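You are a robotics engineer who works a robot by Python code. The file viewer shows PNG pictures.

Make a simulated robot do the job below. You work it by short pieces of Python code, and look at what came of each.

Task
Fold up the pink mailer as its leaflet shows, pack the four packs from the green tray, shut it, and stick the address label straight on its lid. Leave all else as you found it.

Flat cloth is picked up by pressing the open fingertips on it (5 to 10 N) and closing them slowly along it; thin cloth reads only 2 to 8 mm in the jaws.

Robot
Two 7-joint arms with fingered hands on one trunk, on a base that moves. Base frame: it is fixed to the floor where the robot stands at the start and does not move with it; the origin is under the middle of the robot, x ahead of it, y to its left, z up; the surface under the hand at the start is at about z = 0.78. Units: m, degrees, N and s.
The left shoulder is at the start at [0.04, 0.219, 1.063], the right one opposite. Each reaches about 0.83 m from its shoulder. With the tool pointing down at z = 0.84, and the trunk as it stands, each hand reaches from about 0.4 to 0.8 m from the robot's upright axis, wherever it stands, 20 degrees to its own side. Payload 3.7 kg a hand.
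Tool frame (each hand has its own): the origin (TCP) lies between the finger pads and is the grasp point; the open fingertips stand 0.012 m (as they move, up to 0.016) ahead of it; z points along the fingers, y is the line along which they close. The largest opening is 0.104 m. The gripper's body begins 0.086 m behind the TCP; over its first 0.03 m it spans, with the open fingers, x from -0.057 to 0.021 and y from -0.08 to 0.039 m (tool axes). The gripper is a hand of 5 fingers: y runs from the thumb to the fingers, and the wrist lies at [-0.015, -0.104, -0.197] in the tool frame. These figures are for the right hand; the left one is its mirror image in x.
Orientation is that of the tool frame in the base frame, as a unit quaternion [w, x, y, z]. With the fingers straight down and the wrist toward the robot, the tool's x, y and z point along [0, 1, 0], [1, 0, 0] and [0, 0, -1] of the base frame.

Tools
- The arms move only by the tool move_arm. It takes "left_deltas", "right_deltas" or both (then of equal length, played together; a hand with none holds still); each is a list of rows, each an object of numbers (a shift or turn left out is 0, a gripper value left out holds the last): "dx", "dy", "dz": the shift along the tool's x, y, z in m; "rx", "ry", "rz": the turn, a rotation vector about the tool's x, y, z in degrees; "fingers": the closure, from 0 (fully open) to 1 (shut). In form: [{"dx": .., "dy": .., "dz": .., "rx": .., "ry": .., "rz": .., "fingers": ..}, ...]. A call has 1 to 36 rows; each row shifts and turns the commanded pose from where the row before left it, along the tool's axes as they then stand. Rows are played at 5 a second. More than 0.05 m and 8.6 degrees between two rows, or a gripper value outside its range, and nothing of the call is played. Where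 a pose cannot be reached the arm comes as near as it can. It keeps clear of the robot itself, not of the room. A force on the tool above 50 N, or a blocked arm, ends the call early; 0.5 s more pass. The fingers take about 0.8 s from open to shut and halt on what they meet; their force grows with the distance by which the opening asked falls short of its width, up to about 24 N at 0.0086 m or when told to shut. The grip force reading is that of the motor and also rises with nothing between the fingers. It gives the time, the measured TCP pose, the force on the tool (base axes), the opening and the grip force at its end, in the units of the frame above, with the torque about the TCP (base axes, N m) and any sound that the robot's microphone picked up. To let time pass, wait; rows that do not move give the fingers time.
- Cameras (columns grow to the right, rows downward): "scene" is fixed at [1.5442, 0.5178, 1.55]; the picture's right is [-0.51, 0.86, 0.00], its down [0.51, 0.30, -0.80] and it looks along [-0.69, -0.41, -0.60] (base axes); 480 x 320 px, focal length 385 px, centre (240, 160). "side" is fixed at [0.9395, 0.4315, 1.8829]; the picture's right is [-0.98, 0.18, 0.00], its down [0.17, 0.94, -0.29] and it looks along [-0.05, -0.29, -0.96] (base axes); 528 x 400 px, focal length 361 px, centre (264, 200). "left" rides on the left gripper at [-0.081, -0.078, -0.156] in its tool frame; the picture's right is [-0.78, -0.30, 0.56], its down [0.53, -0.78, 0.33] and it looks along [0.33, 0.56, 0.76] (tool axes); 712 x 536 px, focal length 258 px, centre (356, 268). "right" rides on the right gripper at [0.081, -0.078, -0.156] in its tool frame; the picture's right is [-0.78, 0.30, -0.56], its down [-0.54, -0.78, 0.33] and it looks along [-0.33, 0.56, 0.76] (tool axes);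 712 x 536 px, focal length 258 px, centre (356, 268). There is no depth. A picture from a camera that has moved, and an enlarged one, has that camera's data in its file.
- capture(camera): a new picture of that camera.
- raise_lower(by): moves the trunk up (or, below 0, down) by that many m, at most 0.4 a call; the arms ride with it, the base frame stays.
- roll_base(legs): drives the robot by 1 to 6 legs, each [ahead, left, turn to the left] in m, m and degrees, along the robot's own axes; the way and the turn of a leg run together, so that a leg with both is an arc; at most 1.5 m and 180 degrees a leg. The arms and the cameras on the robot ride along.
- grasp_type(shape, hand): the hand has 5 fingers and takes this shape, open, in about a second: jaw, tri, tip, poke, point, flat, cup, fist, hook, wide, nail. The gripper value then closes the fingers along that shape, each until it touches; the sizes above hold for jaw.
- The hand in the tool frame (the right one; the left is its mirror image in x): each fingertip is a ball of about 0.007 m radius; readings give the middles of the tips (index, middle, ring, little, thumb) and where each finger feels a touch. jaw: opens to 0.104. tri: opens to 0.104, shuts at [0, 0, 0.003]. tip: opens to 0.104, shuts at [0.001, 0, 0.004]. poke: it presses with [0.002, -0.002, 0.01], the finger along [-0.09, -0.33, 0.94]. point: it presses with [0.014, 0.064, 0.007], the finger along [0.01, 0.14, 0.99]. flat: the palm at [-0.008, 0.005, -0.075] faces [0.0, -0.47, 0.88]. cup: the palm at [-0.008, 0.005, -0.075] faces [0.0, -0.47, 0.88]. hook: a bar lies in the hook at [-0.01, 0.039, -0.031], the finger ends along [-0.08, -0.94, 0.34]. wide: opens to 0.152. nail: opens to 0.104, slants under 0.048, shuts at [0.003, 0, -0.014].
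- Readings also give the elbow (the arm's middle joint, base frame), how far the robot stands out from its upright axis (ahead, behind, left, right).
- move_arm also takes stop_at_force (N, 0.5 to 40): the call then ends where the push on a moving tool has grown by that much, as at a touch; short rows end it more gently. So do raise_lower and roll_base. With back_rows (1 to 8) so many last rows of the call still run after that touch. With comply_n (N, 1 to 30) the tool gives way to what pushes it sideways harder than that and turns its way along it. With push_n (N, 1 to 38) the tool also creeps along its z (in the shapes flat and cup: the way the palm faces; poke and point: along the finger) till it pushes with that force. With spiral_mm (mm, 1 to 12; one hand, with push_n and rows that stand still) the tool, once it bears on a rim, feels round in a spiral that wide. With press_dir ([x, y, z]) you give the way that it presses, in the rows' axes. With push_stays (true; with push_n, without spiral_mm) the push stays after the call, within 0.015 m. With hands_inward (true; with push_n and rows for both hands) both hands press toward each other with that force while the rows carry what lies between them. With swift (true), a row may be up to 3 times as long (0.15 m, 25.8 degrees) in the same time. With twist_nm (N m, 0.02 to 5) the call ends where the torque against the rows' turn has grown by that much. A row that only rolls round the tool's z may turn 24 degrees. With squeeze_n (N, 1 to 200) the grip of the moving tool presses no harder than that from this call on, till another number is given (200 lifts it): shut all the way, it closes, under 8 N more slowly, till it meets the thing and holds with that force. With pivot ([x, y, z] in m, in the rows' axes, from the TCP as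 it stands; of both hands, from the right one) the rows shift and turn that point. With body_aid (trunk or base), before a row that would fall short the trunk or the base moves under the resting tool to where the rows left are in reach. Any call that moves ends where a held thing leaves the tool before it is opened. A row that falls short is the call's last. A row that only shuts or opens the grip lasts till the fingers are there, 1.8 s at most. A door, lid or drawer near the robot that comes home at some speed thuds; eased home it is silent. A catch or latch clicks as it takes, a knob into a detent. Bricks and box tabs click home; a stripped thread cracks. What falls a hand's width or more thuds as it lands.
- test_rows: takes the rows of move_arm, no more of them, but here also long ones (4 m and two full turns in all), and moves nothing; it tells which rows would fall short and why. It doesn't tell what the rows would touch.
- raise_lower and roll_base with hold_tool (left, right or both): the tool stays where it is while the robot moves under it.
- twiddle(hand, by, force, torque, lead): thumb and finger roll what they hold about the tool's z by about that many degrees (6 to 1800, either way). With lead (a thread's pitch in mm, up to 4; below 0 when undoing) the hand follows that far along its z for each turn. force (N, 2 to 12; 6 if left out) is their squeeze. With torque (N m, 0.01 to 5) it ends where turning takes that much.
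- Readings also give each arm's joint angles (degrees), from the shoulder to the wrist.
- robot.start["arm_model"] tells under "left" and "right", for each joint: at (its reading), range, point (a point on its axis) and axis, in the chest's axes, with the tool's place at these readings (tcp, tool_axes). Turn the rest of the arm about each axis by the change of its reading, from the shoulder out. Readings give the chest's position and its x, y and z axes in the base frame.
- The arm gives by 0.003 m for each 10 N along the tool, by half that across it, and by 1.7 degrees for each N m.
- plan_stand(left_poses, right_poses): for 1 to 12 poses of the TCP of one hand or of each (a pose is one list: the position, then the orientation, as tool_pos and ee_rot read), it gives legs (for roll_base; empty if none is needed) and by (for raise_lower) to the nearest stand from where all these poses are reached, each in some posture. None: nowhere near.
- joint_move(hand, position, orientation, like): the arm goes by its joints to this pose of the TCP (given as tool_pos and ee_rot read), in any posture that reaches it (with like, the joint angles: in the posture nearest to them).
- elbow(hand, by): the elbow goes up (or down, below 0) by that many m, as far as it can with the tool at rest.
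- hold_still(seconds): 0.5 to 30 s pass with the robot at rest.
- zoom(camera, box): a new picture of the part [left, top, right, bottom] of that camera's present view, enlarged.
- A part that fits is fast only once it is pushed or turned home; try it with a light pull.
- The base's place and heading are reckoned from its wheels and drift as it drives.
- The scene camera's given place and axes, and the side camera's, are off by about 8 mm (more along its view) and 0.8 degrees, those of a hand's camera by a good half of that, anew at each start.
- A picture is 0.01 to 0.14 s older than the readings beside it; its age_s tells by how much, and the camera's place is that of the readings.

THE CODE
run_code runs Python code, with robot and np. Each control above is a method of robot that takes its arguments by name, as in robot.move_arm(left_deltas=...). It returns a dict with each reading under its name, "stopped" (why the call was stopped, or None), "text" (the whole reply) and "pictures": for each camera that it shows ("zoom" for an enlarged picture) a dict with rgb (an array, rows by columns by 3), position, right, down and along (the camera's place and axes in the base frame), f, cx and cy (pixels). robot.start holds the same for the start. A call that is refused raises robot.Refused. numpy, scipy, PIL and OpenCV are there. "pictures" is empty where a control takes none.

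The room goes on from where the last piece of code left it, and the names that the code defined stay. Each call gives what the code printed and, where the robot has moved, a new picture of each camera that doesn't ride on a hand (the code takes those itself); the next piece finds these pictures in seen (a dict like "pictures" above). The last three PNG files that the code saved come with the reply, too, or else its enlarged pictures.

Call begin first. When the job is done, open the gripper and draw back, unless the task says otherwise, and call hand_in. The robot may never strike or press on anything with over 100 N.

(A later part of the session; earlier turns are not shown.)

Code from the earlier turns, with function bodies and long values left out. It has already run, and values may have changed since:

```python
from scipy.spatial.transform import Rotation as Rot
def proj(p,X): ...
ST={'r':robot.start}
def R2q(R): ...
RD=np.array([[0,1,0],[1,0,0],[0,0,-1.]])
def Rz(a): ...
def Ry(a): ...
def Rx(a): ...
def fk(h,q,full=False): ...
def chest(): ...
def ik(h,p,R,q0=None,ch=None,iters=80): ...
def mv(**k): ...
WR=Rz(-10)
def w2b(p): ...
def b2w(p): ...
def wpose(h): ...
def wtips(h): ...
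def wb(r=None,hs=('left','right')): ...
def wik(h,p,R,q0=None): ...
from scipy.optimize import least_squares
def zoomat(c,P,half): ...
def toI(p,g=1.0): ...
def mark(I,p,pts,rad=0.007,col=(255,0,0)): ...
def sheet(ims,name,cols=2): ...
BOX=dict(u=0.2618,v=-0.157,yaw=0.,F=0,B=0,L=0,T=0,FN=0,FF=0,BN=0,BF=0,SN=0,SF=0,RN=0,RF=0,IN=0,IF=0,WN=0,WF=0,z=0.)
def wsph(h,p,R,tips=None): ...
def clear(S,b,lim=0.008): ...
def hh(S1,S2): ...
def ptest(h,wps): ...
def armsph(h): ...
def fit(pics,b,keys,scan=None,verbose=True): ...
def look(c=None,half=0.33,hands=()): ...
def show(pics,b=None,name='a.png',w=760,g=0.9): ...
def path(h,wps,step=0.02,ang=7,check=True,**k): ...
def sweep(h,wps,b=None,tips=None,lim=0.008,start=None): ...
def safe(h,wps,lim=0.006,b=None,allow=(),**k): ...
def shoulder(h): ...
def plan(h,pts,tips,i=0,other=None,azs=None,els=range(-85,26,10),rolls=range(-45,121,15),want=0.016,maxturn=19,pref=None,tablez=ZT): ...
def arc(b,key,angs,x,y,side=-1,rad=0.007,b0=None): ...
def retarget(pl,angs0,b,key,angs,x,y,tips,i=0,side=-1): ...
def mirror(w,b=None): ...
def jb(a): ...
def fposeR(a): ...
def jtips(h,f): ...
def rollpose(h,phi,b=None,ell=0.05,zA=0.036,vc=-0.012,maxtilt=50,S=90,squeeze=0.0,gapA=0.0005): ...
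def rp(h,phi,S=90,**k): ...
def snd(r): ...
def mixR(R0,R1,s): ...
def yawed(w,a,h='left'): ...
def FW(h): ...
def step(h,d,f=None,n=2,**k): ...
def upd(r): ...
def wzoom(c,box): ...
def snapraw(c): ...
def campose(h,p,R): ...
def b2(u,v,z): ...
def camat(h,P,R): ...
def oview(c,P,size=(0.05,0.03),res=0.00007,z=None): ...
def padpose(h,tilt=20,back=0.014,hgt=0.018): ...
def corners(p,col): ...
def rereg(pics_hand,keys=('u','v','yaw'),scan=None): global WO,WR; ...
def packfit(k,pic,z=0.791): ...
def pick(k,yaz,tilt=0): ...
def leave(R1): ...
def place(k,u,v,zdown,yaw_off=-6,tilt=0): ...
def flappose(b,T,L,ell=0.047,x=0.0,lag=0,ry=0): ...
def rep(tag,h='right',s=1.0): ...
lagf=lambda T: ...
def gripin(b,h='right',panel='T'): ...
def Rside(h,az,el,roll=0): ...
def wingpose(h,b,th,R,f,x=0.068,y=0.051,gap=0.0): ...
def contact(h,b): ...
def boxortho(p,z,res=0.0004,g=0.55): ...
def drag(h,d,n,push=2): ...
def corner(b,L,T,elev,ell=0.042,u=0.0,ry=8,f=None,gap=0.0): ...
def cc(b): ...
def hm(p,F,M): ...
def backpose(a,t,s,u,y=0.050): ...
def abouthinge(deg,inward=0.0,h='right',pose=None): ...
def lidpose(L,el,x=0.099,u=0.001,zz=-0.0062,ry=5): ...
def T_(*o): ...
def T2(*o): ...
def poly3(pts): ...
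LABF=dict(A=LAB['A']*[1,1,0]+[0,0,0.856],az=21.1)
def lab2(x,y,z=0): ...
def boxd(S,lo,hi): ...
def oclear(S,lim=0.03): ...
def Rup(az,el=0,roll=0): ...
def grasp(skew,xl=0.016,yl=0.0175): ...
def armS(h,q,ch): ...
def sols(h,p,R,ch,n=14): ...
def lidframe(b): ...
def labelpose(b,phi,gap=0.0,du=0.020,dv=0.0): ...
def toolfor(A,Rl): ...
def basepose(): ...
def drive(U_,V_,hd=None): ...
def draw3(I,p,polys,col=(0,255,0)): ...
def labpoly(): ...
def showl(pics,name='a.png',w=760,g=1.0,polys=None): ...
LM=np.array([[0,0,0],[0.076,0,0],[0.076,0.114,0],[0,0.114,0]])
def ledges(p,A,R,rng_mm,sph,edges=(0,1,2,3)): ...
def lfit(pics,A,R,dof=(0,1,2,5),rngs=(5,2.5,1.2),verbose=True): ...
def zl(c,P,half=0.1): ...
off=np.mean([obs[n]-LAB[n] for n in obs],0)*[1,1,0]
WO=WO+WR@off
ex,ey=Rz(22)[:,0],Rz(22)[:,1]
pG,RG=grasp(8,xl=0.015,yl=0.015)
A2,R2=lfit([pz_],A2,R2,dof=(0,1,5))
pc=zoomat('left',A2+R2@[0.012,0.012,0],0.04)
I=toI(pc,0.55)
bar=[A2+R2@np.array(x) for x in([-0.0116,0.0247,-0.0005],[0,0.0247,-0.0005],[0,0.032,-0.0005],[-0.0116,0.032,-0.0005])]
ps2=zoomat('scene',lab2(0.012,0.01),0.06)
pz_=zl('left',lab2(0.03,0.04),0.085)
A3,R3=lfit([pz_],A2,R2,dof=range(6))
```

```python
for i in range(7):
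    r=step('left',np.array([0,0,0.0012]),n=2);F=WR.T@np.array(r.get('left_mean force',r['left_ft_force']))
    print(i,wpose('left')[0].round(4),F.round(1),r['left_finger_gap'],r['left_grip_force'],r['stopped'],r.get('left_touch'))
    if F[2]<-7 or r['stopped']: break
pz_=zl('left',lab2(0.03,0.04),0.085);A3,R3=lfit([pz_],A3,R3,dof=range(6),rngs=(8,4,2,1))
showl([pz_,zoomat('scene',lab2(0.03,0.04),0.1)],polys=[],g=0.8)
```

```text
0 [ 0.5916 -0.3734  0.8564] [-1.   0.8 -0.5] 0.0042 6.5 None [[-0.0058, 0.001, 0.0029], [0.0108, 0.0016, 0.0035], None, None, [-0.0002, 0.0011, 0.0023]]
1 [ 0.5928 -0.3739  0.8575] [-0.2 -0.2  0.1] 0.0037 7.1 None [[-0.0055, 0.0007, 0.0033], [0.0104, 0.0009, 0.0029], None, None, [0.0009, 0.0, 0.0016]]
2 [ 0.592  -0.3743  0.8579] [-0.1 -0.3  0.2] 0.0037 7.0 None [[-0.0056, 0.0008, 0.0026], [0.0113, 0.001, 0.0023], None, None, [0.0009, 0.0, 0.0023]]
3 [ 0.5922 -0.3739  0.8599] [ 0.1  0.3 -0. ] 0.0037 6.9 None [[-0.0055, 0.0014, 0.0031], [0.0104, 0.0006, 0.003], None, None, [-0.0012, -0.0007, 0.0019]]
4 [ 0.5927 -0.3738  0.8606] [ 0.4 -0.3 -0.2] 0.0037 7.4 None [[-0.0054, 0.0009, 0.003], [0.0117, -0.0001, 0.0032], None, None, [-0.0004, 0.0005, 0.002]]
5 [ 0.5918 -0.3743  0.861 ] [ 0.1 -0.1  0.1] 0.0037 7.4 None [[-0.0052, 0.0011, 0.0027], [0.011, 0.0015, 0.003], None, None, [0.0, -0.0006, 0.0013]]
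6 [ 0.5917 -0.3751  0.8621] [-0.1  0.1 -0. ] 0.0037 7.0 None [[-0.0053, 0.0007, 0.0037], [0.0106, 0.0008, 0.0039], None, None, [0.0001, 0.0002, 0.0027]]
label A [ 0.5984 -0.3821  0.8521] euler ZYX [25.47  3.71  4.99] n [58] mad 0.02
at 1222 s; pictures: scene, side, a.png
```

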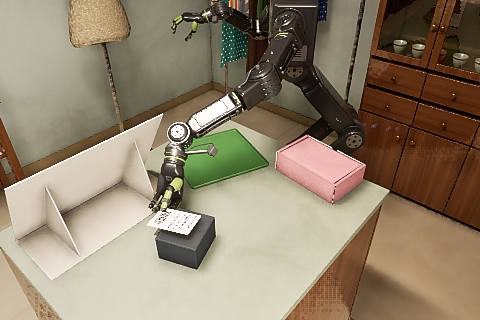

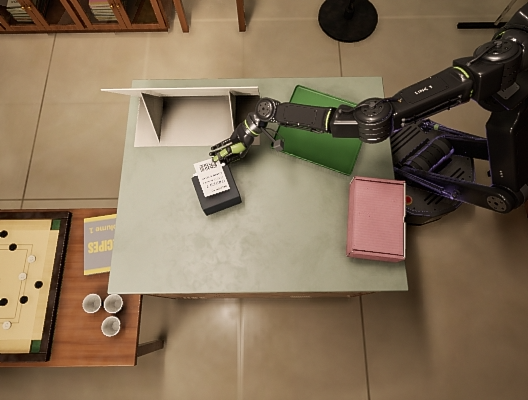

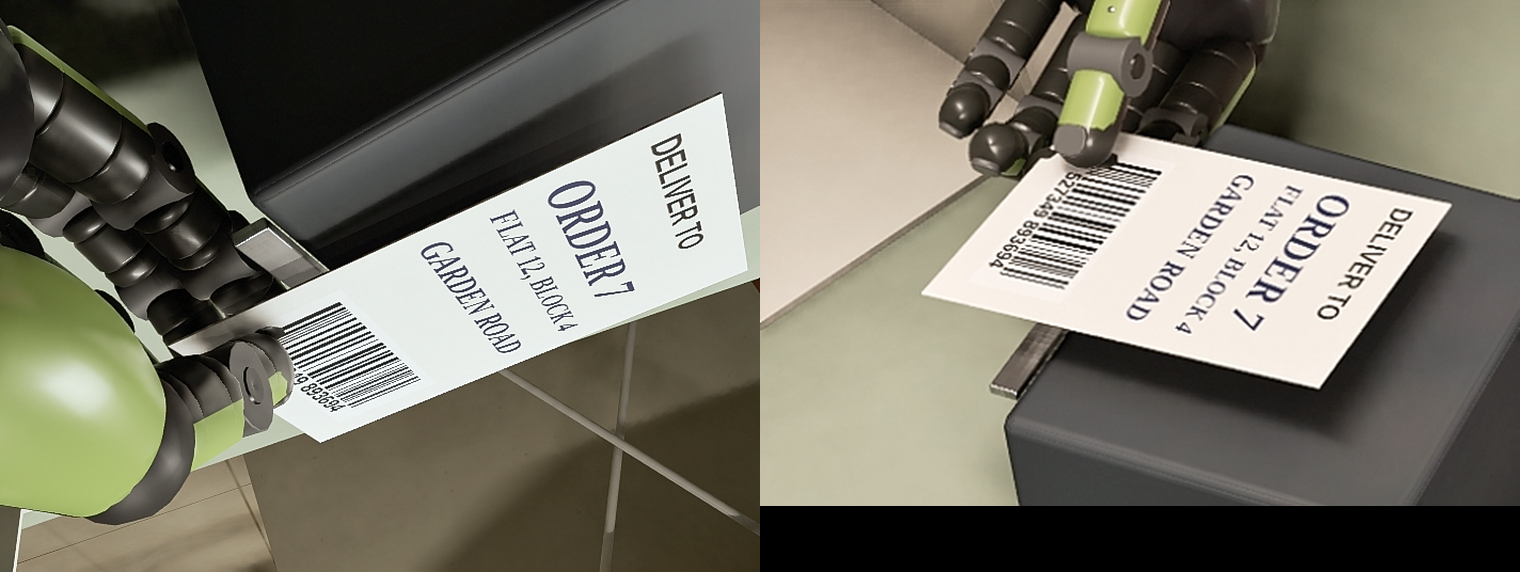

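```python
p,R=wpose('left')
wl=[(p-0.03*ex+[0,0,0.005],R),(p-0.07*ex+0.005*ey+[0,0,0.025],R),(p-0.12*ex+0.03*ey+[0,0,0.07],Rup(24)),(np.array([0.41,-0.30,0.96]),Rup(18))]
for w in wl: print(oclear(wsph('left',*w),0.03))
r=path('left',wl,step=0.008,ang=3);r=upd(robot.hold_still(seconds=0.6));wb(None,('left',));print(r['left_fingertips'])
p,R=wpose('left');Ag,Rg=p+R@(RG.T@(LABF['A']-pG))-R@[-0.004,0,0],R@RG.T@Rz(22)@Rx(5)@Ry(-4)
HP=[zl('left',Ag+Rg@[0.038,0.057,0],0.10),zl('scene',Ag+Rg@[0.038,0.057,0],0.12),zl('side',Ag+Rg@[0.038,0.057,0],0.12)]
showl(HP,polys=[Ag+LM@Rg.T],g=0.9)
```

```text
{'board': ('wrist', 24), 'g1': ('palm', 23), 'disp': ('index', np.float64(7.2)), 'bar': ('index', np.float64(1.7))}
{}
{}
{}
t 1230.5 stopped: None
  left [ 0.4101 -0.2992  0.9617] y [-0. -0. -1.] z [ 0.95  0.31 -0.  ] F [ 0.7  0.4 -0.2] gap 0.0015 grip 7.6 J [60, 122, -89, 111, -148, 46, 96]
  >> left_touch: [[-0.0054, 0.0009, 0.0032], [0.011, 0.0014, 0.0026], -, -, [-0.002, 0.0003, 0.0025]]
[[-0.0058, 0.0056, 0.0031], [0.0114, 0.0075, 0.0028], [0.0272, 0.0038, 0.0013], [0.043, 0.0046, -0.0123], [0.0002, -0.0063, 0.0024]]
at 1231 s; pictures: scene, side, a.png
```

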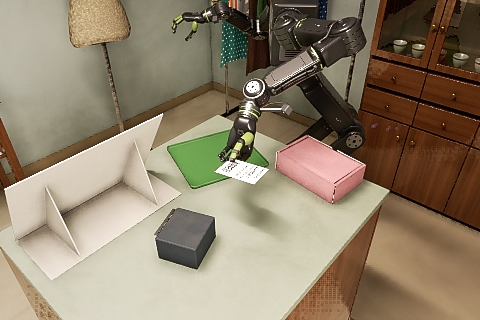

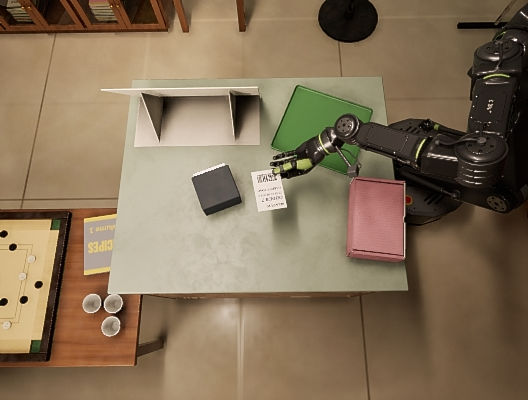

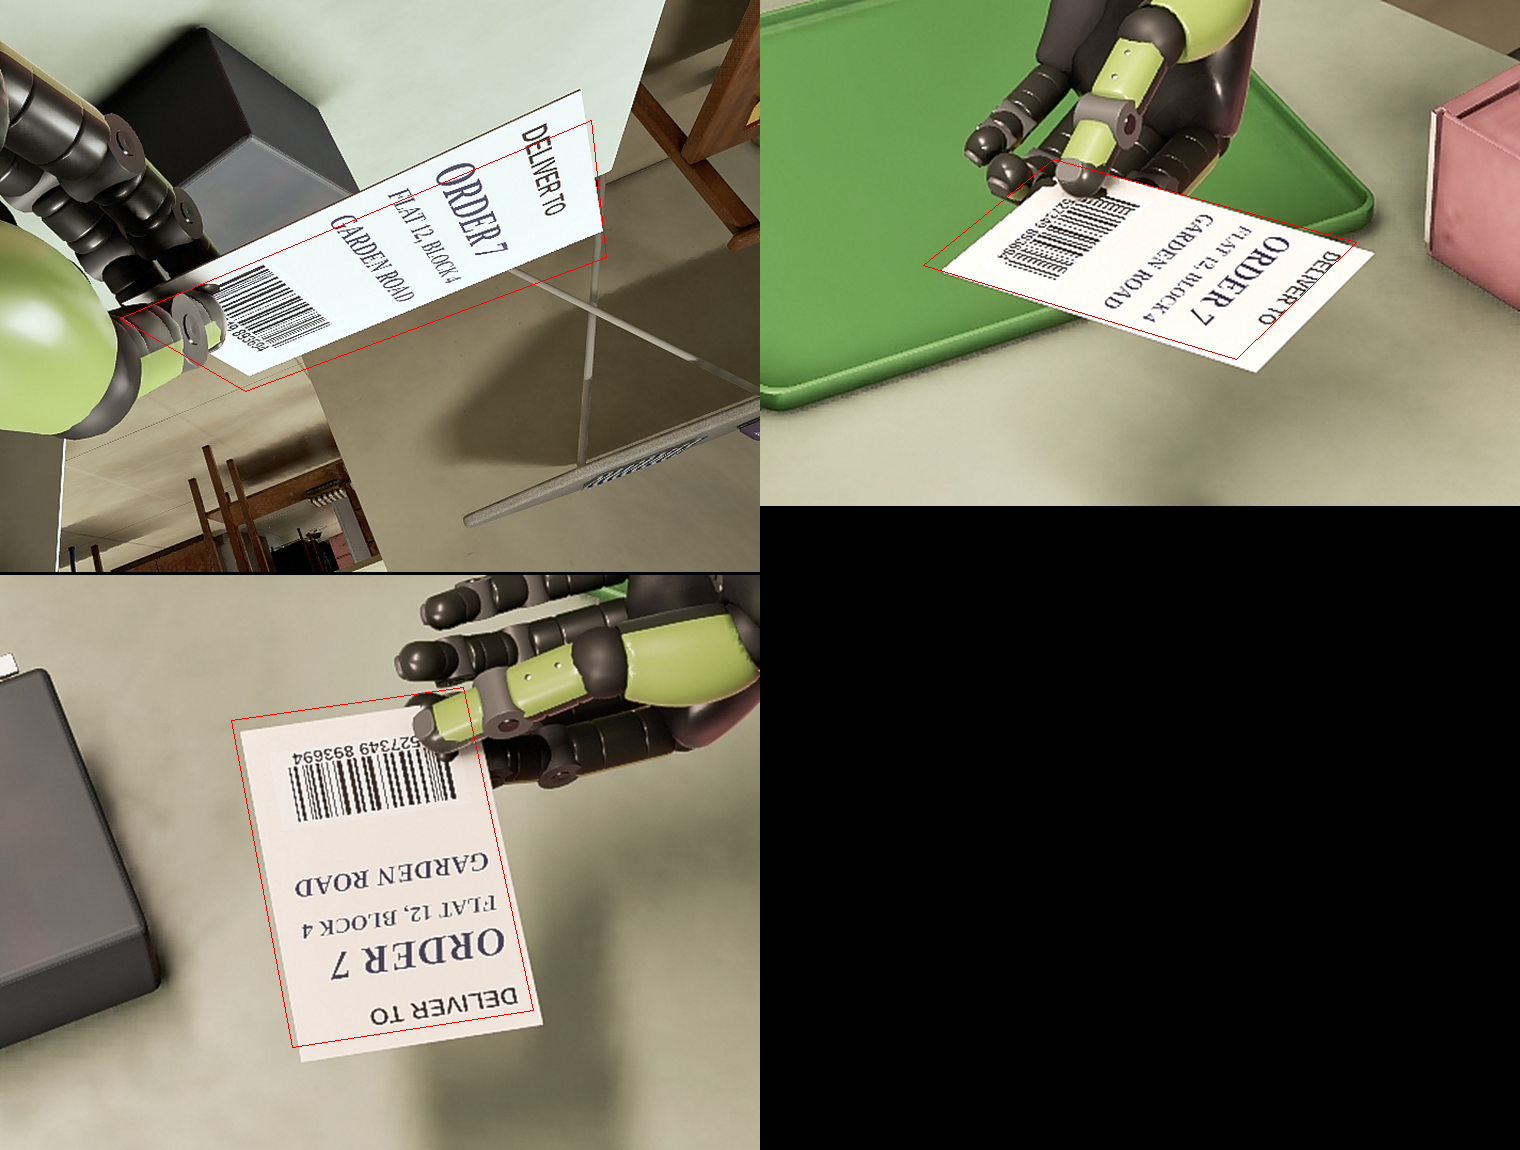

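```python
def pnp(p,pts,A,R):
    def pose(x): return A+x[:3]*0.001,R@Rot.from_rotvec(np.radians(x[3:])).as_matrix()
    def fun(x):
        A2,R2=pose(x);return np.r_[np.concatenate([np.array(proj(p,A2+R2@LM[i]))-np.array(uv) for i,uv in pts]),0.3*x]
    return pose(least_squares(fun,np.zeros(6)).x)
k=712/760
Ag2,Rg2=pnp(HP[0],[(3,(581*k,91*k)),(2,(603*k,231*k)),(1,(251*k,377*k)),(0,(114*k,305*k))],Ag,Rg)
Ag2,Rg2=lfit(HP[:1],Ag2,Rg2,dof=range(6),rngs=(3,1.5,0.8))
p,R=wpose('left');INH=(R.T@(Ag2-p),R.T@Rg2)
def inhand(verbose=True):
    global INH
    p,R=wpose('left');A,Rl=p+R@INH[0],R@INH[1];pic=zl('left',A+Rl@[0.038,0.057,0],0.10);A,Rl=lfit([pic],A,Rl,dof=range(6),rngs=(4,2,0.8),verbose=verbose);INH=(R.T@(A-p),R.T@Rl)
    print(' in hand: A',INH[0].round(4),'rot vs nominal',Rot.from_matrix(Rup(0)@INH[1]).as_euler('ZYX',degrees=True).round(1),'tips',((wtips('left')[[0,1,4]]-A)@Rl).round(4).tolist());return A,Rl,pic
A,Rl,pic=inhand()
r=drive(-0.385,-0.22);A,Rl,pic=inhand();wb()
showl([pic],polys=[A+LM@Rl.T])
```

```text
label A [ 0.4008 -0.312   0.9582] euler ZYX [10.73 -3.7   3.47] n [77] mad 0.02
label A [ 0.4008 -0.3121  0.9582] euler ZYX [10.75 -3.7   3.49] n [78] mad 0.02
 in hand: A [ 0.0093  0.0035 -0.0129] rot vs nominal [-7.3 -3.7  3.7] tips [[0.0138, 0.0168, -0.0041], [0.0155, -0.0004, -0.005], [0.0146, 0.0115, 0.0082]]
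drive None (array([-0.3854, -0.2189]), np.float64(-49.3))
label A [0.3252 0.0941 0.9589] euler ZYX [10.57 -3.73  3.53] n [78] mad 0.02
 in hand: A [ 0.0101  0.0024 -0.0126] rot vs nominal [-7.3 -3.8  3.5] tips [[0.0133, 0.0175, -0.0052], [0.0151, 0.0003, -0.0061], [0.0142, 0.0122, 0.007]]
t 1233.5 stopped: None
  left [0.3341 0.1076 0.9613] y [-0. -0. -1.] z [ 0.95  0.31 -0.  ] F [-0.6 -0.1  0.8] gap 0.0015 grip 6.6 J [60, 122, -89, 111, -148, 47, 96]
  right [-0.2348 -0.7597  0.972 ] y [ 0.59 -0.57  0.57] z [ 0.41 -0.41 -0.82] F [-0.3  0.2 -0.4] gap 0.0513 grip 0.0 J [20, 48, -18, 133, 16, -65, 42]
  >> left_touch: [[-0.0054, 0.0002, 0.0029], [0.0113, 0.0009, 0.0031], -, -, [-0.0008, -0.0006, 0.003]]
at 1233 s; pictures: scene, side, a.png
```

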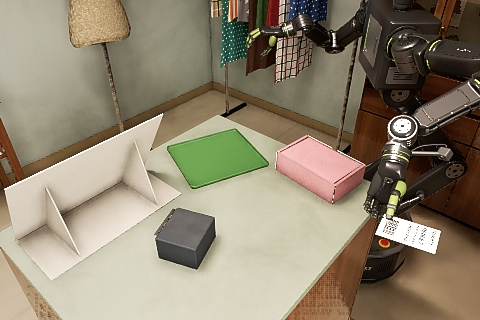

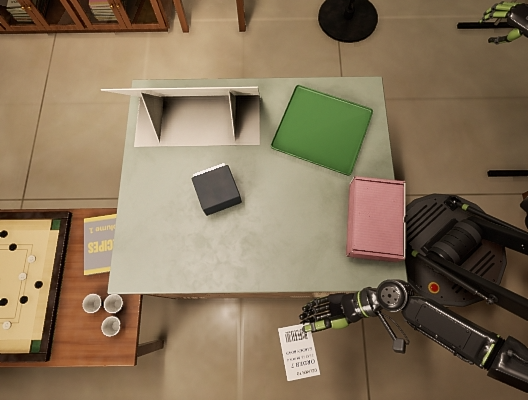

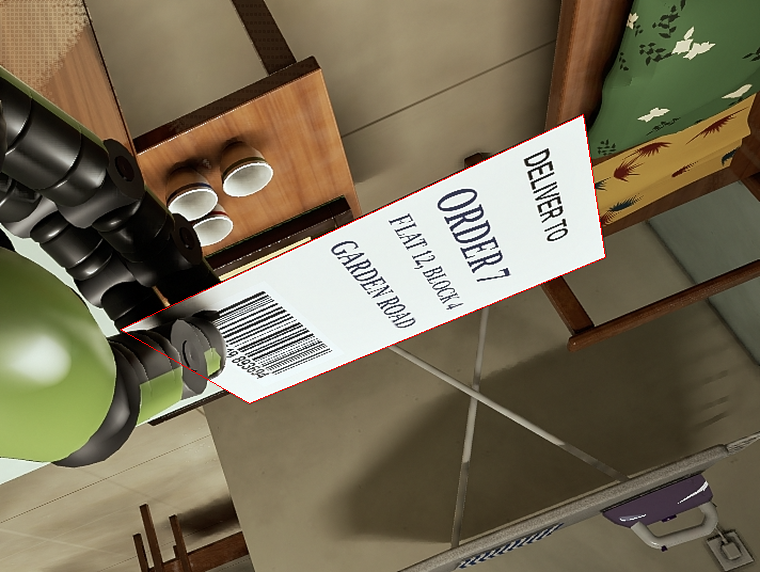

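```python
wl=[(np.array([0.33,-0.05,0.97]),Rup(-15)),(np.array([0.28,-0.11,0.98]),Rup(-40))];print(ptest('left',wl),sweep('left',wl,lim=0.03))
ch=(w2b([-0.385,-0.22,1.135]),WR@Rz(0));print(ik('left',w2b(wl[-1][0]),WR@wl[-1][1],[70,50,-85,90,-120,50,40],ch)[:3])
r=path('left',wl,step=0.02,ang=5);wb(None,('left',))
r=upd(robot.roll_base(legs=[[0,0,float(0-basepose()[1])]],hold_tool='left'));wb();print(basepose());A,Rl,pic=inhand()
```

```text
every row is in reach ({}, 'wrist-cam:646')
(array([  76.4041,   41.919 ,  -79.1179,   87.3645, -105.693 ,   38.4978,    7.0598]), np.float64(2.0014830212433605e-16), np.float64(4.667936576293252e-14))
t 1236.6 stopped: None
  left [ 0.2815 -0.1125  0.9825] y [ 0. -0. -1.] z [ 0.77 -0.64 -0.  ] F [-0.6 -0.1 -0.6] gap 0.0001 grip 6.8 J [45, 126, -79, 121, -140, 4, 62]
  >> left_touch: [[-0.0054, -0.0008, 0.0031], [0.0118, 0.0004, 0.0047], -, -, [-0.0004, -0.0002, 0.0036]]
t 1239.5 stopped: None
  left [ 0.2815 -0.117   0.9806] y [-0.  0. -1.] z [ 0.76 -0.65 -0.  ] F [ 0.1 -0.4  0.3] gap 0.0001 grip 7.0 J [9, 109, -33, 116, -125, 12, 49]
  right [-0.1007 -0.7025  0.9707] y [ 0.71 -0.4   0.57] z [ 0.5  -0.29 -0.82] F [ 0.  -0.7  0.1] gap 0.0513 grip 0.1 J [20, 48, -18, 133, 16, -65, 42]
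  >> left_touch: [[-0.0044, -0.0001, 0.0033], [0.0126, 0.0, 0.0041], -, -, [-0.0001, 0.0001, 0.003]]
  >> cut short: leg 1
(array([-0.3888, -0.2227]), np.float64(-34.6))
label A [ 0.2646 -0.1171  0.979 ] euler ZYX [-48.35  -4.42   2.27] n [75] mad 0.02
 in hand: A [ 0.011   0.0016 -0.0129] rot vs nominal [-8.  -4.6  2.2] tips [[0.0151, 0.0177, -0.0052], [0.0164, 0.0017, -0.0064], [0.0149, 0.0134, 0.0051]]
at 1239 s; pictures: scene, side, 1599_zoom.png
```

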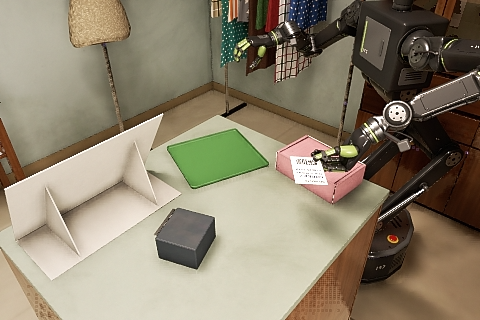

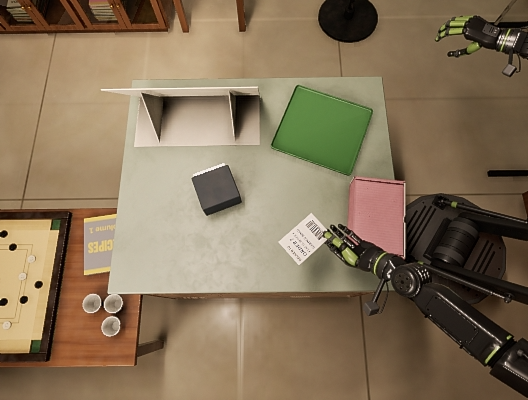

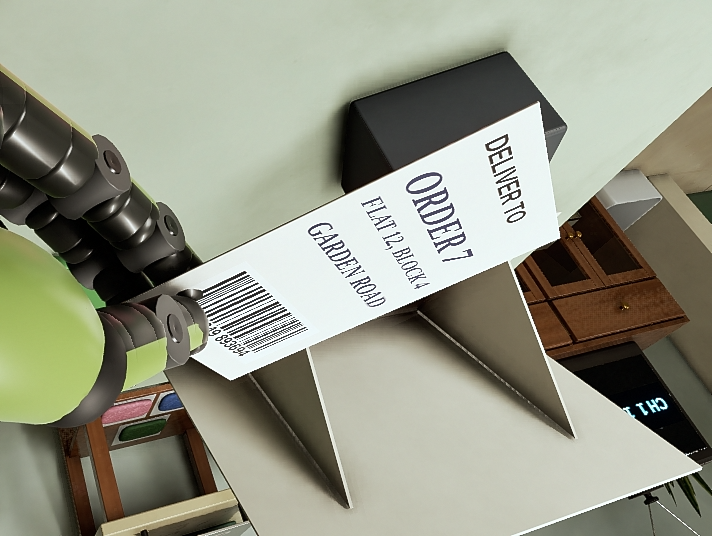

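```python
wl=[(np.array([0.23,-0.17,0.98]),Rup(-72))];print(ptest('left',wl),sweep('left',wl,lim=0.03))
r=path('left',wl,step=0.02,ang=4);wb(None,('left',))
for i in range(3):
    if abs(basepose()[1]+3)<2: break
    r=upd(robot.roll_base(legs=[[0,0,float(-3-basepose()[1])]],hold_tool='left'));wb(None,('left',));print(basepose())
A,Rl,pic=inhand();wb(None,('right',))
```

```text
every row is in reach ({}, 'little-cam:517')
t 1242.1 stopped: None
  left [ 0.2298 -0.1689  0.9797] y [ 0.  0. -1.] z [ 0.31 -0.95  0.  ] F [-0.2  0.8  0.1] gap 0.0001 grip 7.1 J [-21, 130, -27, 107, -131, -34, 49]
  >> left_touch: [[-0.0056, 0.0002, 0.0029], [0.0119, 0.0016, 0.0039], -, -, [-0.0003, -0.0008, 0.0031]]
t 1246.1 stopped: None
  left [ 0.2317 -0.1804  0.9795] y [-0.01  0.   -1.  ] z [ 0.3  -0.95 -0.  ] F [-0.2 -0.3 -0.6] gap 0.0001 grip 7.1 J [-57, 147, 23, 87, -150, -32, 74]
  >> left_touch: [[-0.0059, 0.0004, 0.0034], [0.0115, 0.001, 0.0034], -, -, [0.0, -0.0005, 0.0028]]
  >> cut short: leg 1
(array([-0.3879, -0.2198]), np.float64(-9.700000000000001))
t 1247.4 stopped: None
  left [ 0.2314 -0.1807  0.9799] y [-0.01  0.   -1.  ] z [ 0.3  -0.95 -0.  ] F [0.6 0.7 0.5] gap 0.0001 grip 6.7 J [-61, 147, 31, 84, -161, -32, 82]
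  >> left_touch: [[-0.0051, 0.0005, 0.0034], [0.0122, 0.0011, 0.0044], -, -, [0.0003, 0.0001, 0.0033]]
  >> cut short: leg 1
(array([-0.3863, -0.2228]), np.float64(-7.000000000000002))
t 1249.0 stopped: None
  left [ 0.2307 -0.1819  0.9795] y [-0.01  0.   -1.  ] z [ 0.3  -0.95 -0.  ] F [-0.4 -0.2 -0.4] gap 0.0001 grip 7.6 J [-62, 147, 32, 84, -163, -31, 84]
  >> left_touch: [[-0.0052, -0.0004, 0.003], [0.012, 0.0009, 0.0038], -, -, [0.0003, 0.0002, 0.0029]]
  >> cut short: leg 1
(array([-0.3863, -0.2228]), np.float64(-6.700000000000001))
label A [ 0.2174 -0.1734  0.9785] euler ZYX [-80.5   -4.38   1.98] n [76] mad 0.02
 in hand: A [ 0.0101  0.0011 -0.0121] rot vs nominal [-8.2 -4.6  2.4] tips [[0.0144, 0.0166, -0.0056], [0.0158, 0.0007, -0.0068], [0.0142, 0.0124, 0.0047]]
t 1249.0 stopped: None
  right [ 0.0935 -0.5134  0.9695] y [ 0.82 -0.02  0.57] z [ 0.57 -0.02 -0.82] F [-1.1 -0.3  1.3] gap 0.0513 grip 0.1 J [20, 48, -18, 133, 16, -65, 42]
  >> left_touch: [[-0.0052, -0.0004, 0.003], [0.012, 0.0009, 0.0038], -, -, [0.0003, 0.0002, 0.0029]]
  >> cut short: leg 1
at 1249 s; pictures: scene, side, 1608_zoom.png
```

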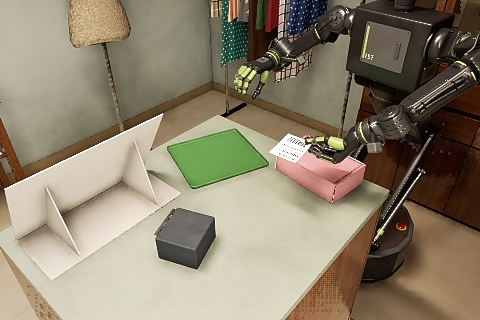

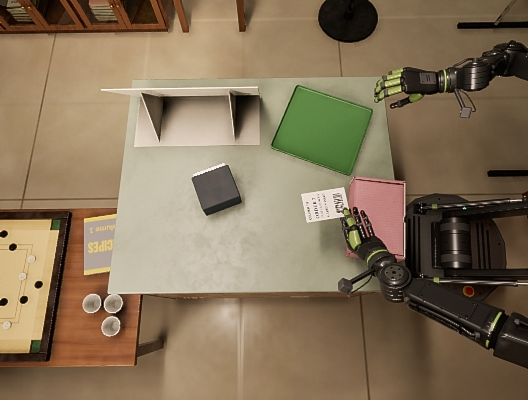

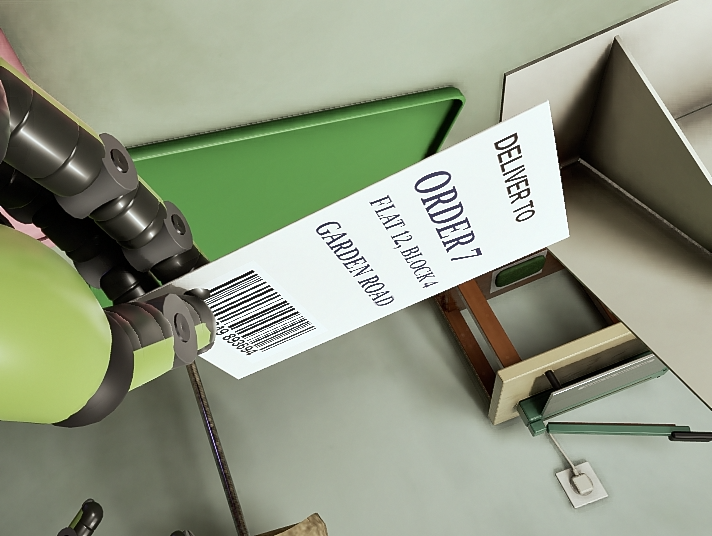

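```python
print(b2w(ST['r']['left_elbow']),shoulder('left'))
r=upd(robot.elbow(hand='left',by=-0.2));wb(None,('left',));print(b2w(r['left_elbow']))
p,R=wpose('left')
for q0 in([76,42,-80,90,-105,55,-10],[76,42,-80,90,75,-55,170],[76,42,-80,90,75,-55,-170],r['left_joint angles']): q,e,ea,el=wik('left',p,R,q0);print(q.round(),round(e,4),b2w(el).round(2))
```

```text
[-0.0603  0.1299  1.2434] [-0.3235 -0.0071  1.1287]
t 1249.4 stopped: None
  left [ 0.2307 -0.1819  0.9795] y [-0.01  0.   -1.  ] z [ 0.3  -0.95 -0.  ] F [ 0.3  0.1 -1. ] gap 0.0001 grip 7.1 J [-62, 147, 32, 84, -163, -31, 84]
  >> left_touch: [[-0.0052, 0.0, 0.0033], [0.0113, 0.0007, 0.0044], -, -, [-0.0002, 0.0004, 0.003]]
[-0.0603  0.1299  1.2434]
[ 71.  45. -68.  83. -72.  53. -41.] 0.0 [-0.07  0.18  1.06]
[ 68.  44. -63.  83. 105. -55. 140.] 0.0 [-0.08  0.17  1.05]
[  92.   47. -101.   83.  -48.   39.  -52.] 0.0 [-0.07  0.18  1.13]
[ -63.  146.   33.   84. -163.  -31.   83.] 0.0033 [-0.06  0.13  1.24]
at 1249 s; pictures: scene, side
```

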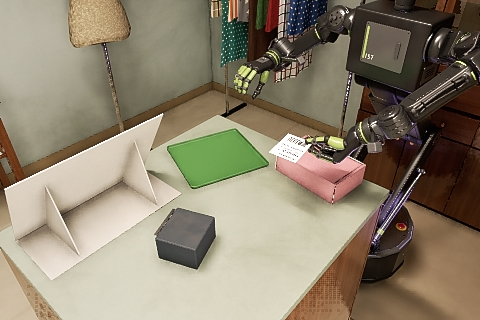

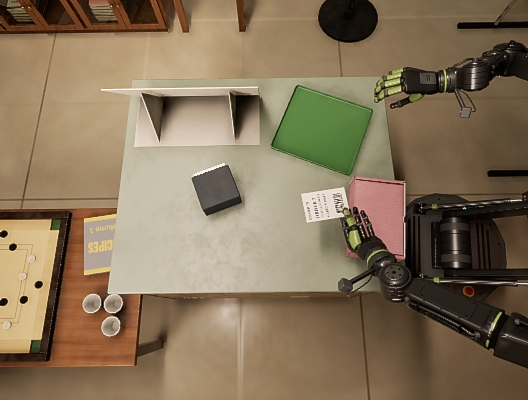

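```python
cp,cR=chest();q0=np.array(ST['r']['left_joint angles'],float);SR=armsph('right')
for dz,dv_ in((0.0,0),(0.06,0.03)):
    pt=p+[0,dv_,dz];q,e,ea,el=wik('left',pt,R,[71,45,-68,83,-72,53,-41]);print(q.round(),e)
    for s in np.linspace(0,1,9):
        P,RR=fk('left',q0+(q-q0)*s);Pw=b2w(cp+cR@P);Rw=WR.T@cR@RR;S=wsph('left',Pw,Rw);L4=Pw+(INH[0]+LM@INH[1].T)@Rw.T
        print('  ',Pw.round(2),'low',(S[:,2]-S[:,3]).min().round(3),'label low',L4[:,2].min().round(3),'Umax',L4[:,0].max().round(2),hh(S,SR),'y',Rw[:,1].round(1))
```

```text
[ 71.  45. -68.  83. -72.  53. -41.] 1.594436429147036e-16
   [ 0.23 -0.18  0.98] low 0.94 label low 0.981 Umax 0.34 ring-index:313 y [-0.  0. -1.]
   [ 0.3  -0.    1.09] low 1.031 label low 1.082 Umax 0.41 little-cam:497 y [ 0.3  0.1 -0.9]
   [0.3  0.18 1.15] low 1.078 label low 1.142 Umax 0.39 wrist-cam:628 y [ 0.4  0.2 -0.9]
   [0.26 0.32 1.13] low 1.059 label low 1.125 Umax 0.33 wrist-cam:684 y [ 0.4  0.3 -0.9]
   [0.23 0.37 1.05] low 0.988 label low 1.046 Umax 0.3 wrist-cam:697 y [ 0.2  0.3 -0.9]
   [0.24 0.32 0.96] low 0.908 label low 0.956 Umax 0.32 wrist-cam:669 y [ 0.1  0.1 -1. ]
   [0.27 0.18 0.91] low 0.867 label low 0.908 Umax 0.38 wrist-cam:605 y [-0. -0. -1.]
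   [ 0.28 -0.01  0.92] low 0.883 label low 0.919 Umax 0.4 little-index:482 y [-0.1 -0.1 -1. ]
   [ 0.23 -0.18  0.98] low 0.938 label low 0.978 Umax 0.34 ring-index:313 y [-0.  0. -1.]
[ 77.  49. -67.  83. -68.  59. -40.] 6.206335383118183e-17
   [ 0.23 -0.18  0.98] low 0.94 label low 0.981 Umax 0.34 ring-index:313 y [-0.  0. -1.]
   [ 0.3 -0.   1.1] low 1.041 label low 1.093 Umax 0.42 little-cam:498 y [ 0.3  0.1 -0.9]
   [0.3  0.18 1.17] low 1.097 label low 1.163 Umax 0.39 wrist-cam:627 y [ 0.5  0.3 -0.9]
   [0.26 0.33 1.16] low 1.086 label low 1.155 Umax 0.33 wrist-cam:684 y [ 0.4  0.3 -0.9]
   [0.23 0.38 1.09] low 1.022 label low 1.082 Umax 0.29 wrist-cam:701 y [ 0.3  0.3 -0.9]
   [0.24 0.33 1.  ] low 0.948 label low 0.997 Umax 0.32 wrist-cam:676 y [ 0.1  0.1 -1. ]
   [0.28 0.2  0.96] low 0.914 label low 0.955 Umax 0.38 wrist-cam:618 y [ 0.  -0.1 -1. ]
   [0.28 0.02 0.98] low 0.937 label low 0.972 Umax 0.4 little-cam:499 y [-0.1 -0.1 -1. ]
   [ 0.23 -0.15  1.04] low 0.998 label low 1.038 Umax 0.34 little-cam:344 y [-0.  0. -1.]
at 1249 s; pictures: none, as the robot has not moved
```

```python
q1=q.copy()
for s in(0.25,0.5,0.75,1.0):
    qs=q0+(q1-q0)*s;cp,cR=chest();P,RR=fk('left',qs)
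    r=upd(robot.joint_move(hand='left',position=(cp+cR@P).tolist(),orientation=R2q(cR@RR),like=[float(x) for x in qs]));print(s,qs.round());wb(None,('left',))
A,Rl,pic=inhand()
```

```text
0.25 [ -27.  122.    7.   84. -139.   -9.   53.]
t 1251.5 stopped: None
  left [0.3013 0.1845 1.1711] y [ 0.45  0.25 -0.86] z [ 0.83 -0.48  0.3 ] F [-0.3  0.6 -0.2] gap 0.0001 grip 7.4 J [-26, 123, 6, 84, -136, -9, 50]
  >> left_touch: [[-0.0044, 0.0011, 0.0024], [0.0118, 0.0011, 0.0042], -, -, [0.0, -0.0003, 0.0033]]
0.5 [   8.   98.  -17.   83. -116.   14.   22.]
t 1254.2 stopped: None
  left [0.2308 0.3834 1.0868] y [ 0.26  0.25 -0.93] z [0.96 0.03 0.28] F [ 0.2  0.2 -0.2] gap 0.0001 grip 7.1 J [11, 97, -20, 84, -117, 14, 23]
  >> left_touch: [[-0.0053, -0.0005, 0.0033], [0.011, 0.0016, 0.0037], -, -, [-0.0003, -0.0002, 0.0034]]
0.75 [ 42.  73. -42.  83. -92.  37.  -9.]
t 1256.1 stopped: None
  left [0.2754 0.1972 0.9596] y [ 0.   -0.06 -1.  ] z [ 0.96 -0.28  0.02] F [-0.1  0.1 -0.9] gap 0.0001 grip 6.8 J [40, 73, -39, 84, -93, 37, -8]
  >> left_touch: [[-0.0052, 0.0003, 0.0027], [0.0113, 0.0003, 0.0037], -, -, [0.0002, 0.0002, 0.0022]]
1.0 [ 77.  49. -67.  83. -68.  59. -40.]
t 1258.7 stopped: None
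  left [ 0.23   -0.1516  1.0412] y [-0.01  0.   -1.  ] z [ 0.3  -0.95 -0.  ] F [-0.4 -0.1  0.8] gap 0.0001 grip 6.7 J [76, 49, -65, 84, -70, 60, -39]
  >> left_touch: [[-0.0055, 0.0, 0.0028], [0.0106, 0.001, 0.0039], -, -, [0.0004, -0.0002, 0.003]]
label A [ 0.2175 -0.1426  1.0394] euler ZYX [-80.2   -4.11   2.67] n [77] mad 0.02
 in hand: A [ 0.0093  0.0019 -0.0124] rot vs nominal [-7.8 -4.3  2.9] tips [[0.015, 0.0157, -0.005], [0.0162, -0.0002, -0.006], [0.0147, 0.0116, 0.0054]]
at 1259 s; pictures: scene, side, 1617_zoom.png
```

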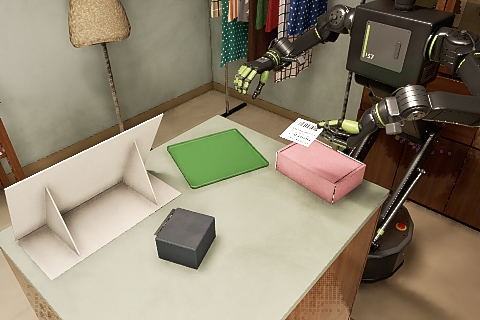

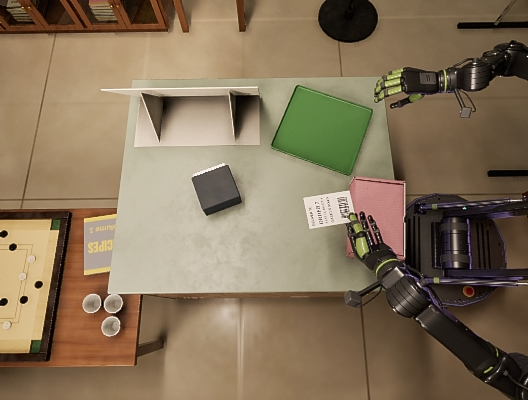

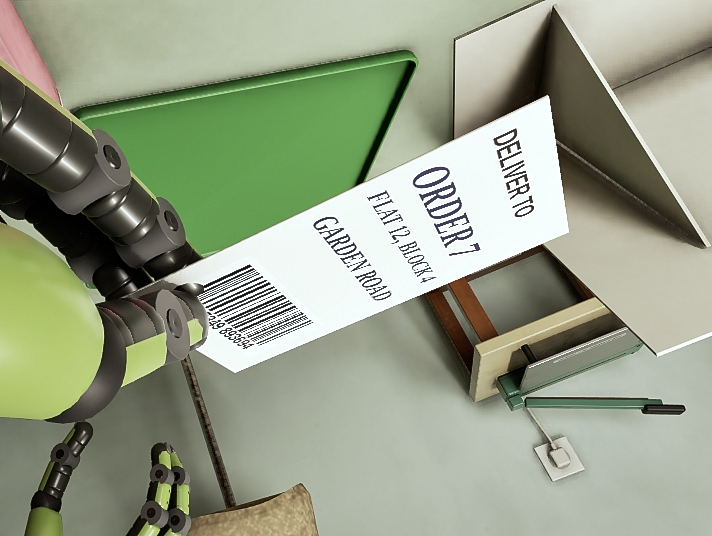

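```python
WO=WO-WR@off   # the offset belonged to the turned base
def toolfor(A,Rl): R=Rl@INH[1].T;return A-R@INH[0],R
for phi in(24,26,28):
    p,R=toolfor(*labelpose(BOX,phi));print(phi,p.round(3),clear(wsph('left',p,R),BOX,0.012),wik('left',p,R)[0].round())
pH,RH=toolfor(*labelpose(BOX,27,gap=0.05));p,R=wpose('left')
wl=[((p+pH)/2+[0,0,0.01],mixR(R,RH,0.5)),(pH,RH)];print(ptest('left',wl));r=safe('left',wl,lim=0.02,step=0.02,ang=4)
p,R=wpose('right');r=safe('right',[(np.array([0.07,-0.40,0.93]),Rz(25)@RD@Rx(-10))],lim=0.02);wb()
pics=look(hands=('right','left'))
bF=fit(pics[:2],BOX,['u','v','yaw','L']);bs=[fit([p],bF,['u','v','yaw'],scan={'u':bF['u']+np.arange(-0.012,0.0121,0.002),'v':bF['v']+np.arange(-0.012,0.0121,0.002)}) for p in pics[2:]];show(pics,bF,'a.png',g=0.9)
```

```text
24 [ 0.059 -0.194  0.877] ['F:middle:10', 'F:ring:11', 'L:middle:4', 'T:middle:7'] [ 73.  48. -83. 112. -96.  65. -21.]
26 [ 0.059 -0.195  0.879] ['L:middle:7', 'T:middle:10'] [ 75.  47. -84. 112. -97.  67. -19.]
28 [ 0.059 -0.196  0.881] ['L:middle:10'] [ 77.  46. -85. 112. -97.  68. -18.]
every row is in reach
t 1263.2 stopped: None
  left [ 0.0571 -0.193   0.9321] y [ 0.04  0.52 -0.86] z [ 0.04 -0.86 -0.52] F [ 0.1  0.2 -0.6] gap 0.0006 grip 7.4 J [82, 47, -82, 114, -90, 73, -18]
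  right [ 0.0679 -0.4003  0.9335] y [0.89 0.42 0.17] z [ 0.16  0.07 -0.98] F [0.2 0.  0.1] gap 0.0513 grip 0.1 J [42, 42, -34, 123, 49, -79, 22]
  >> left_touch: [[-0.0062, -0.0007, 0.0027], [0.0102, 0.0012, 0.0032], -, -, [-0.0003, -0.0005, 0.0029]]
fit {'u': 0.1019, 'v': -0.2008, 'yaw': -96.8, 'L': 91.9}
fit {'u': 0.1004, 'v': -0.1944, 'yaw': -96.3}
fit {'u': 0.0971, 'v': -0.1958, 'yaw': -96.5}
at 1263 s; pictures: scene, side, a.png
```

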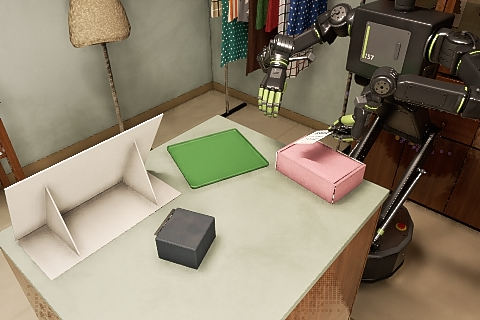

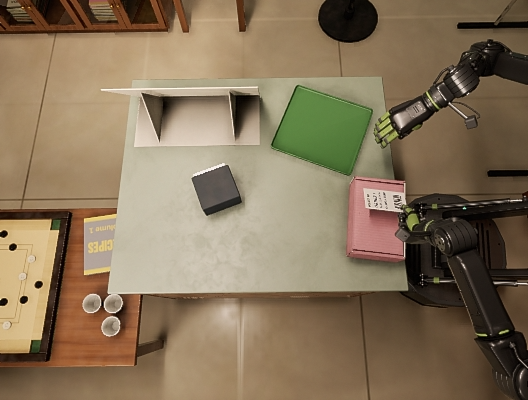

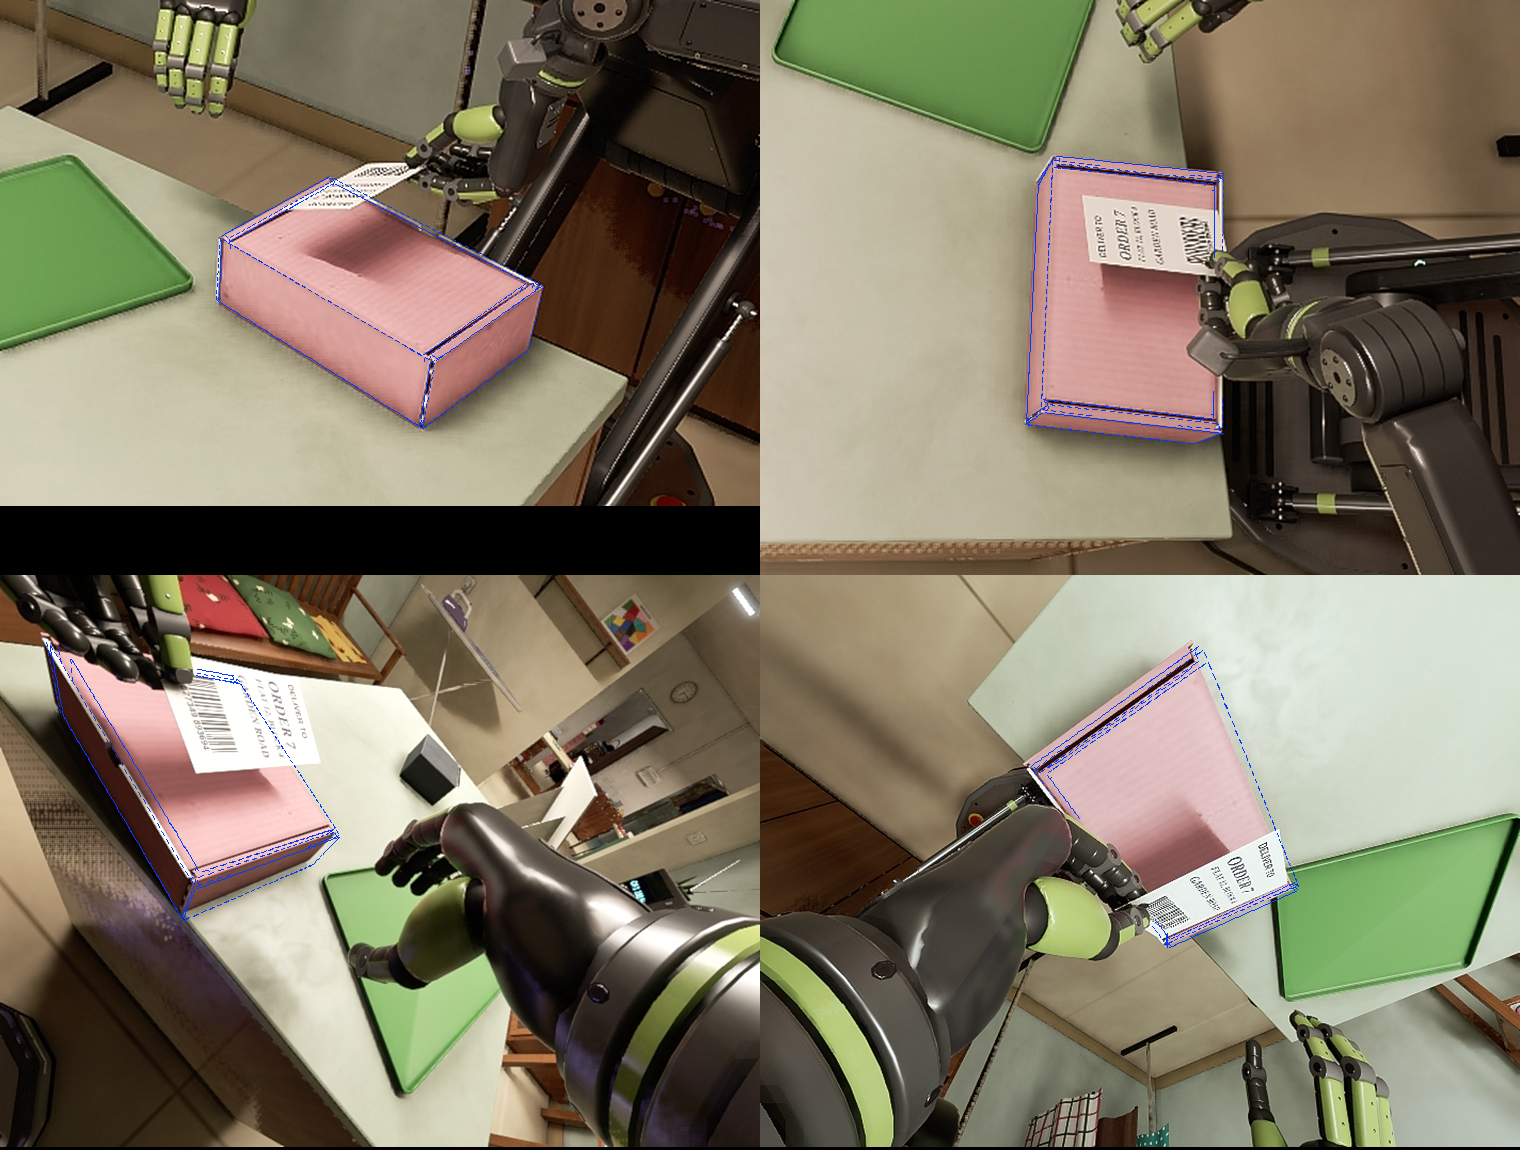

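```python
BOX.update(bF);BOX['L']=93.5;rereg(pics[2:],scan={'v':BOX['v']+np.arange(-0.01,0.0101,0.002),'u':BOX['u']+np.arange(-0.008,0.0081,0.002)})
A,Rl,pic=inhand()
r=safe('left',[toolfor(*labelpose(BOX,26,gap=0.010))],lim=0.006,step=0.008,ang=2);r=upd(robot.hold_still(seconds=0.6))
def rel(A,Rl,b=None):
    o,R=lidframe(b or BOX);X=(A+LM@Rl.T-o)@R*1000;e=Rot.from_matrix(R.T@Rl).as_euler('ZYX',degrees=True)
    print('  corners in lid mm',X.round(1).tolist(),'yaw,pitch,roll',e.round(1));return X,e
def measure(A,Rl,cams=('scene','side','right'),dof=range(6)):
    c=A+Rl@[0.038,0.057,0];ps=[zl(x,c,0.12) for x in cams];A2,R2=lfit(ps[:2],A,Rl,dof=dof,rngs=(7,3,1.5));rel(A2,R2);return A2,R2,ps
A,Rl,pic=inhand();rel(A,Rl);A2,R2,ps=measure(A,Rl)
o,R=lidframe(BOX);lidp=o+np.array([[-.106,-.0725,0],[.106,-.0725,0],[.106,.0725,0],[-.106,.0725,0]])@R.T;At,Rt=labelpose(BOX,0)
showl(ps+[pic],polys=[A2+LM@R2.T,lidp,At+LM@Rt.T]);wb(None,('left',))
```

```text
fit {'u': 0.1002, 'v': -0.1958, 'yaw': -96.5}
rereg shift [-0.0017  0.0051  0.3584]
label A [ 0.0491 -0.187   0.9362] euler ZYX [-97.08  25.56   0.8 ] n [80] mad 0.02
 in hand: A [ 0.0094  0.0016 -0.0117] rot vs nominal [-7.9 -5.6  1.9] tips [[0.0116, 0.0174, -0.005], [0.0136, 0.0015, -0.0061], [0.013, 0.0106, 0.0067]]
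label A [ 0.0515 -0.1846  0.8926] euler ZYX [-96.44  26.09   0.75] n [76] mad 0.01
 in hand: A [ 0.0085  0.0029 -0.0123] rot vs nominal [-8.  -5.5  0.9] tips [[0.0124, 0.0167, -0.0035], [0.0145, 0.0009, -0.0048], [0.0147, 0.0116, 0.0074]]
  corners in lid mm [[-10.1, -55.9, 41.5], [58.2, -56.3, 8.1], [58.0, 57.7, 6.5], [-10.3, 58.1, 39.9]] yaw,pitch,roll [-0.3 26.1 -0.9]
label A [ 0.0528 -0.1884  0.8908] euler ZYX [-96.25  26.34   0.78] n [82, 82] mad 0.16
  corners in lid mm [[-6.5, -54.1, 39.7], [61.6, -54.3, 6.0], [61.1, 59.7, 4.4], [-7.0, 59.9, 38.1]] yaw,pitch,roll [-0.1 26.3 -0.9]
t 1265.4 stopped: None
  left [ 0.0604 -0.1965  0.8893] y [ 0.06  0.52 -0.85] z [ 0.04 -0.85 -0.52] F [ 0.1 -0.1  0.3] gap 0.0 grip 7.4 J [78, 47, -84, 114, -97, 68, -18]
  >> left_touch: [[-0.0053, 0.0008, 0.0032], [0.0103, 0.0007, 0.0023], -, -, [-0.0012, 0.0004, 0.0034]]
at 1265 s; pictures: scene, side, a.png
```

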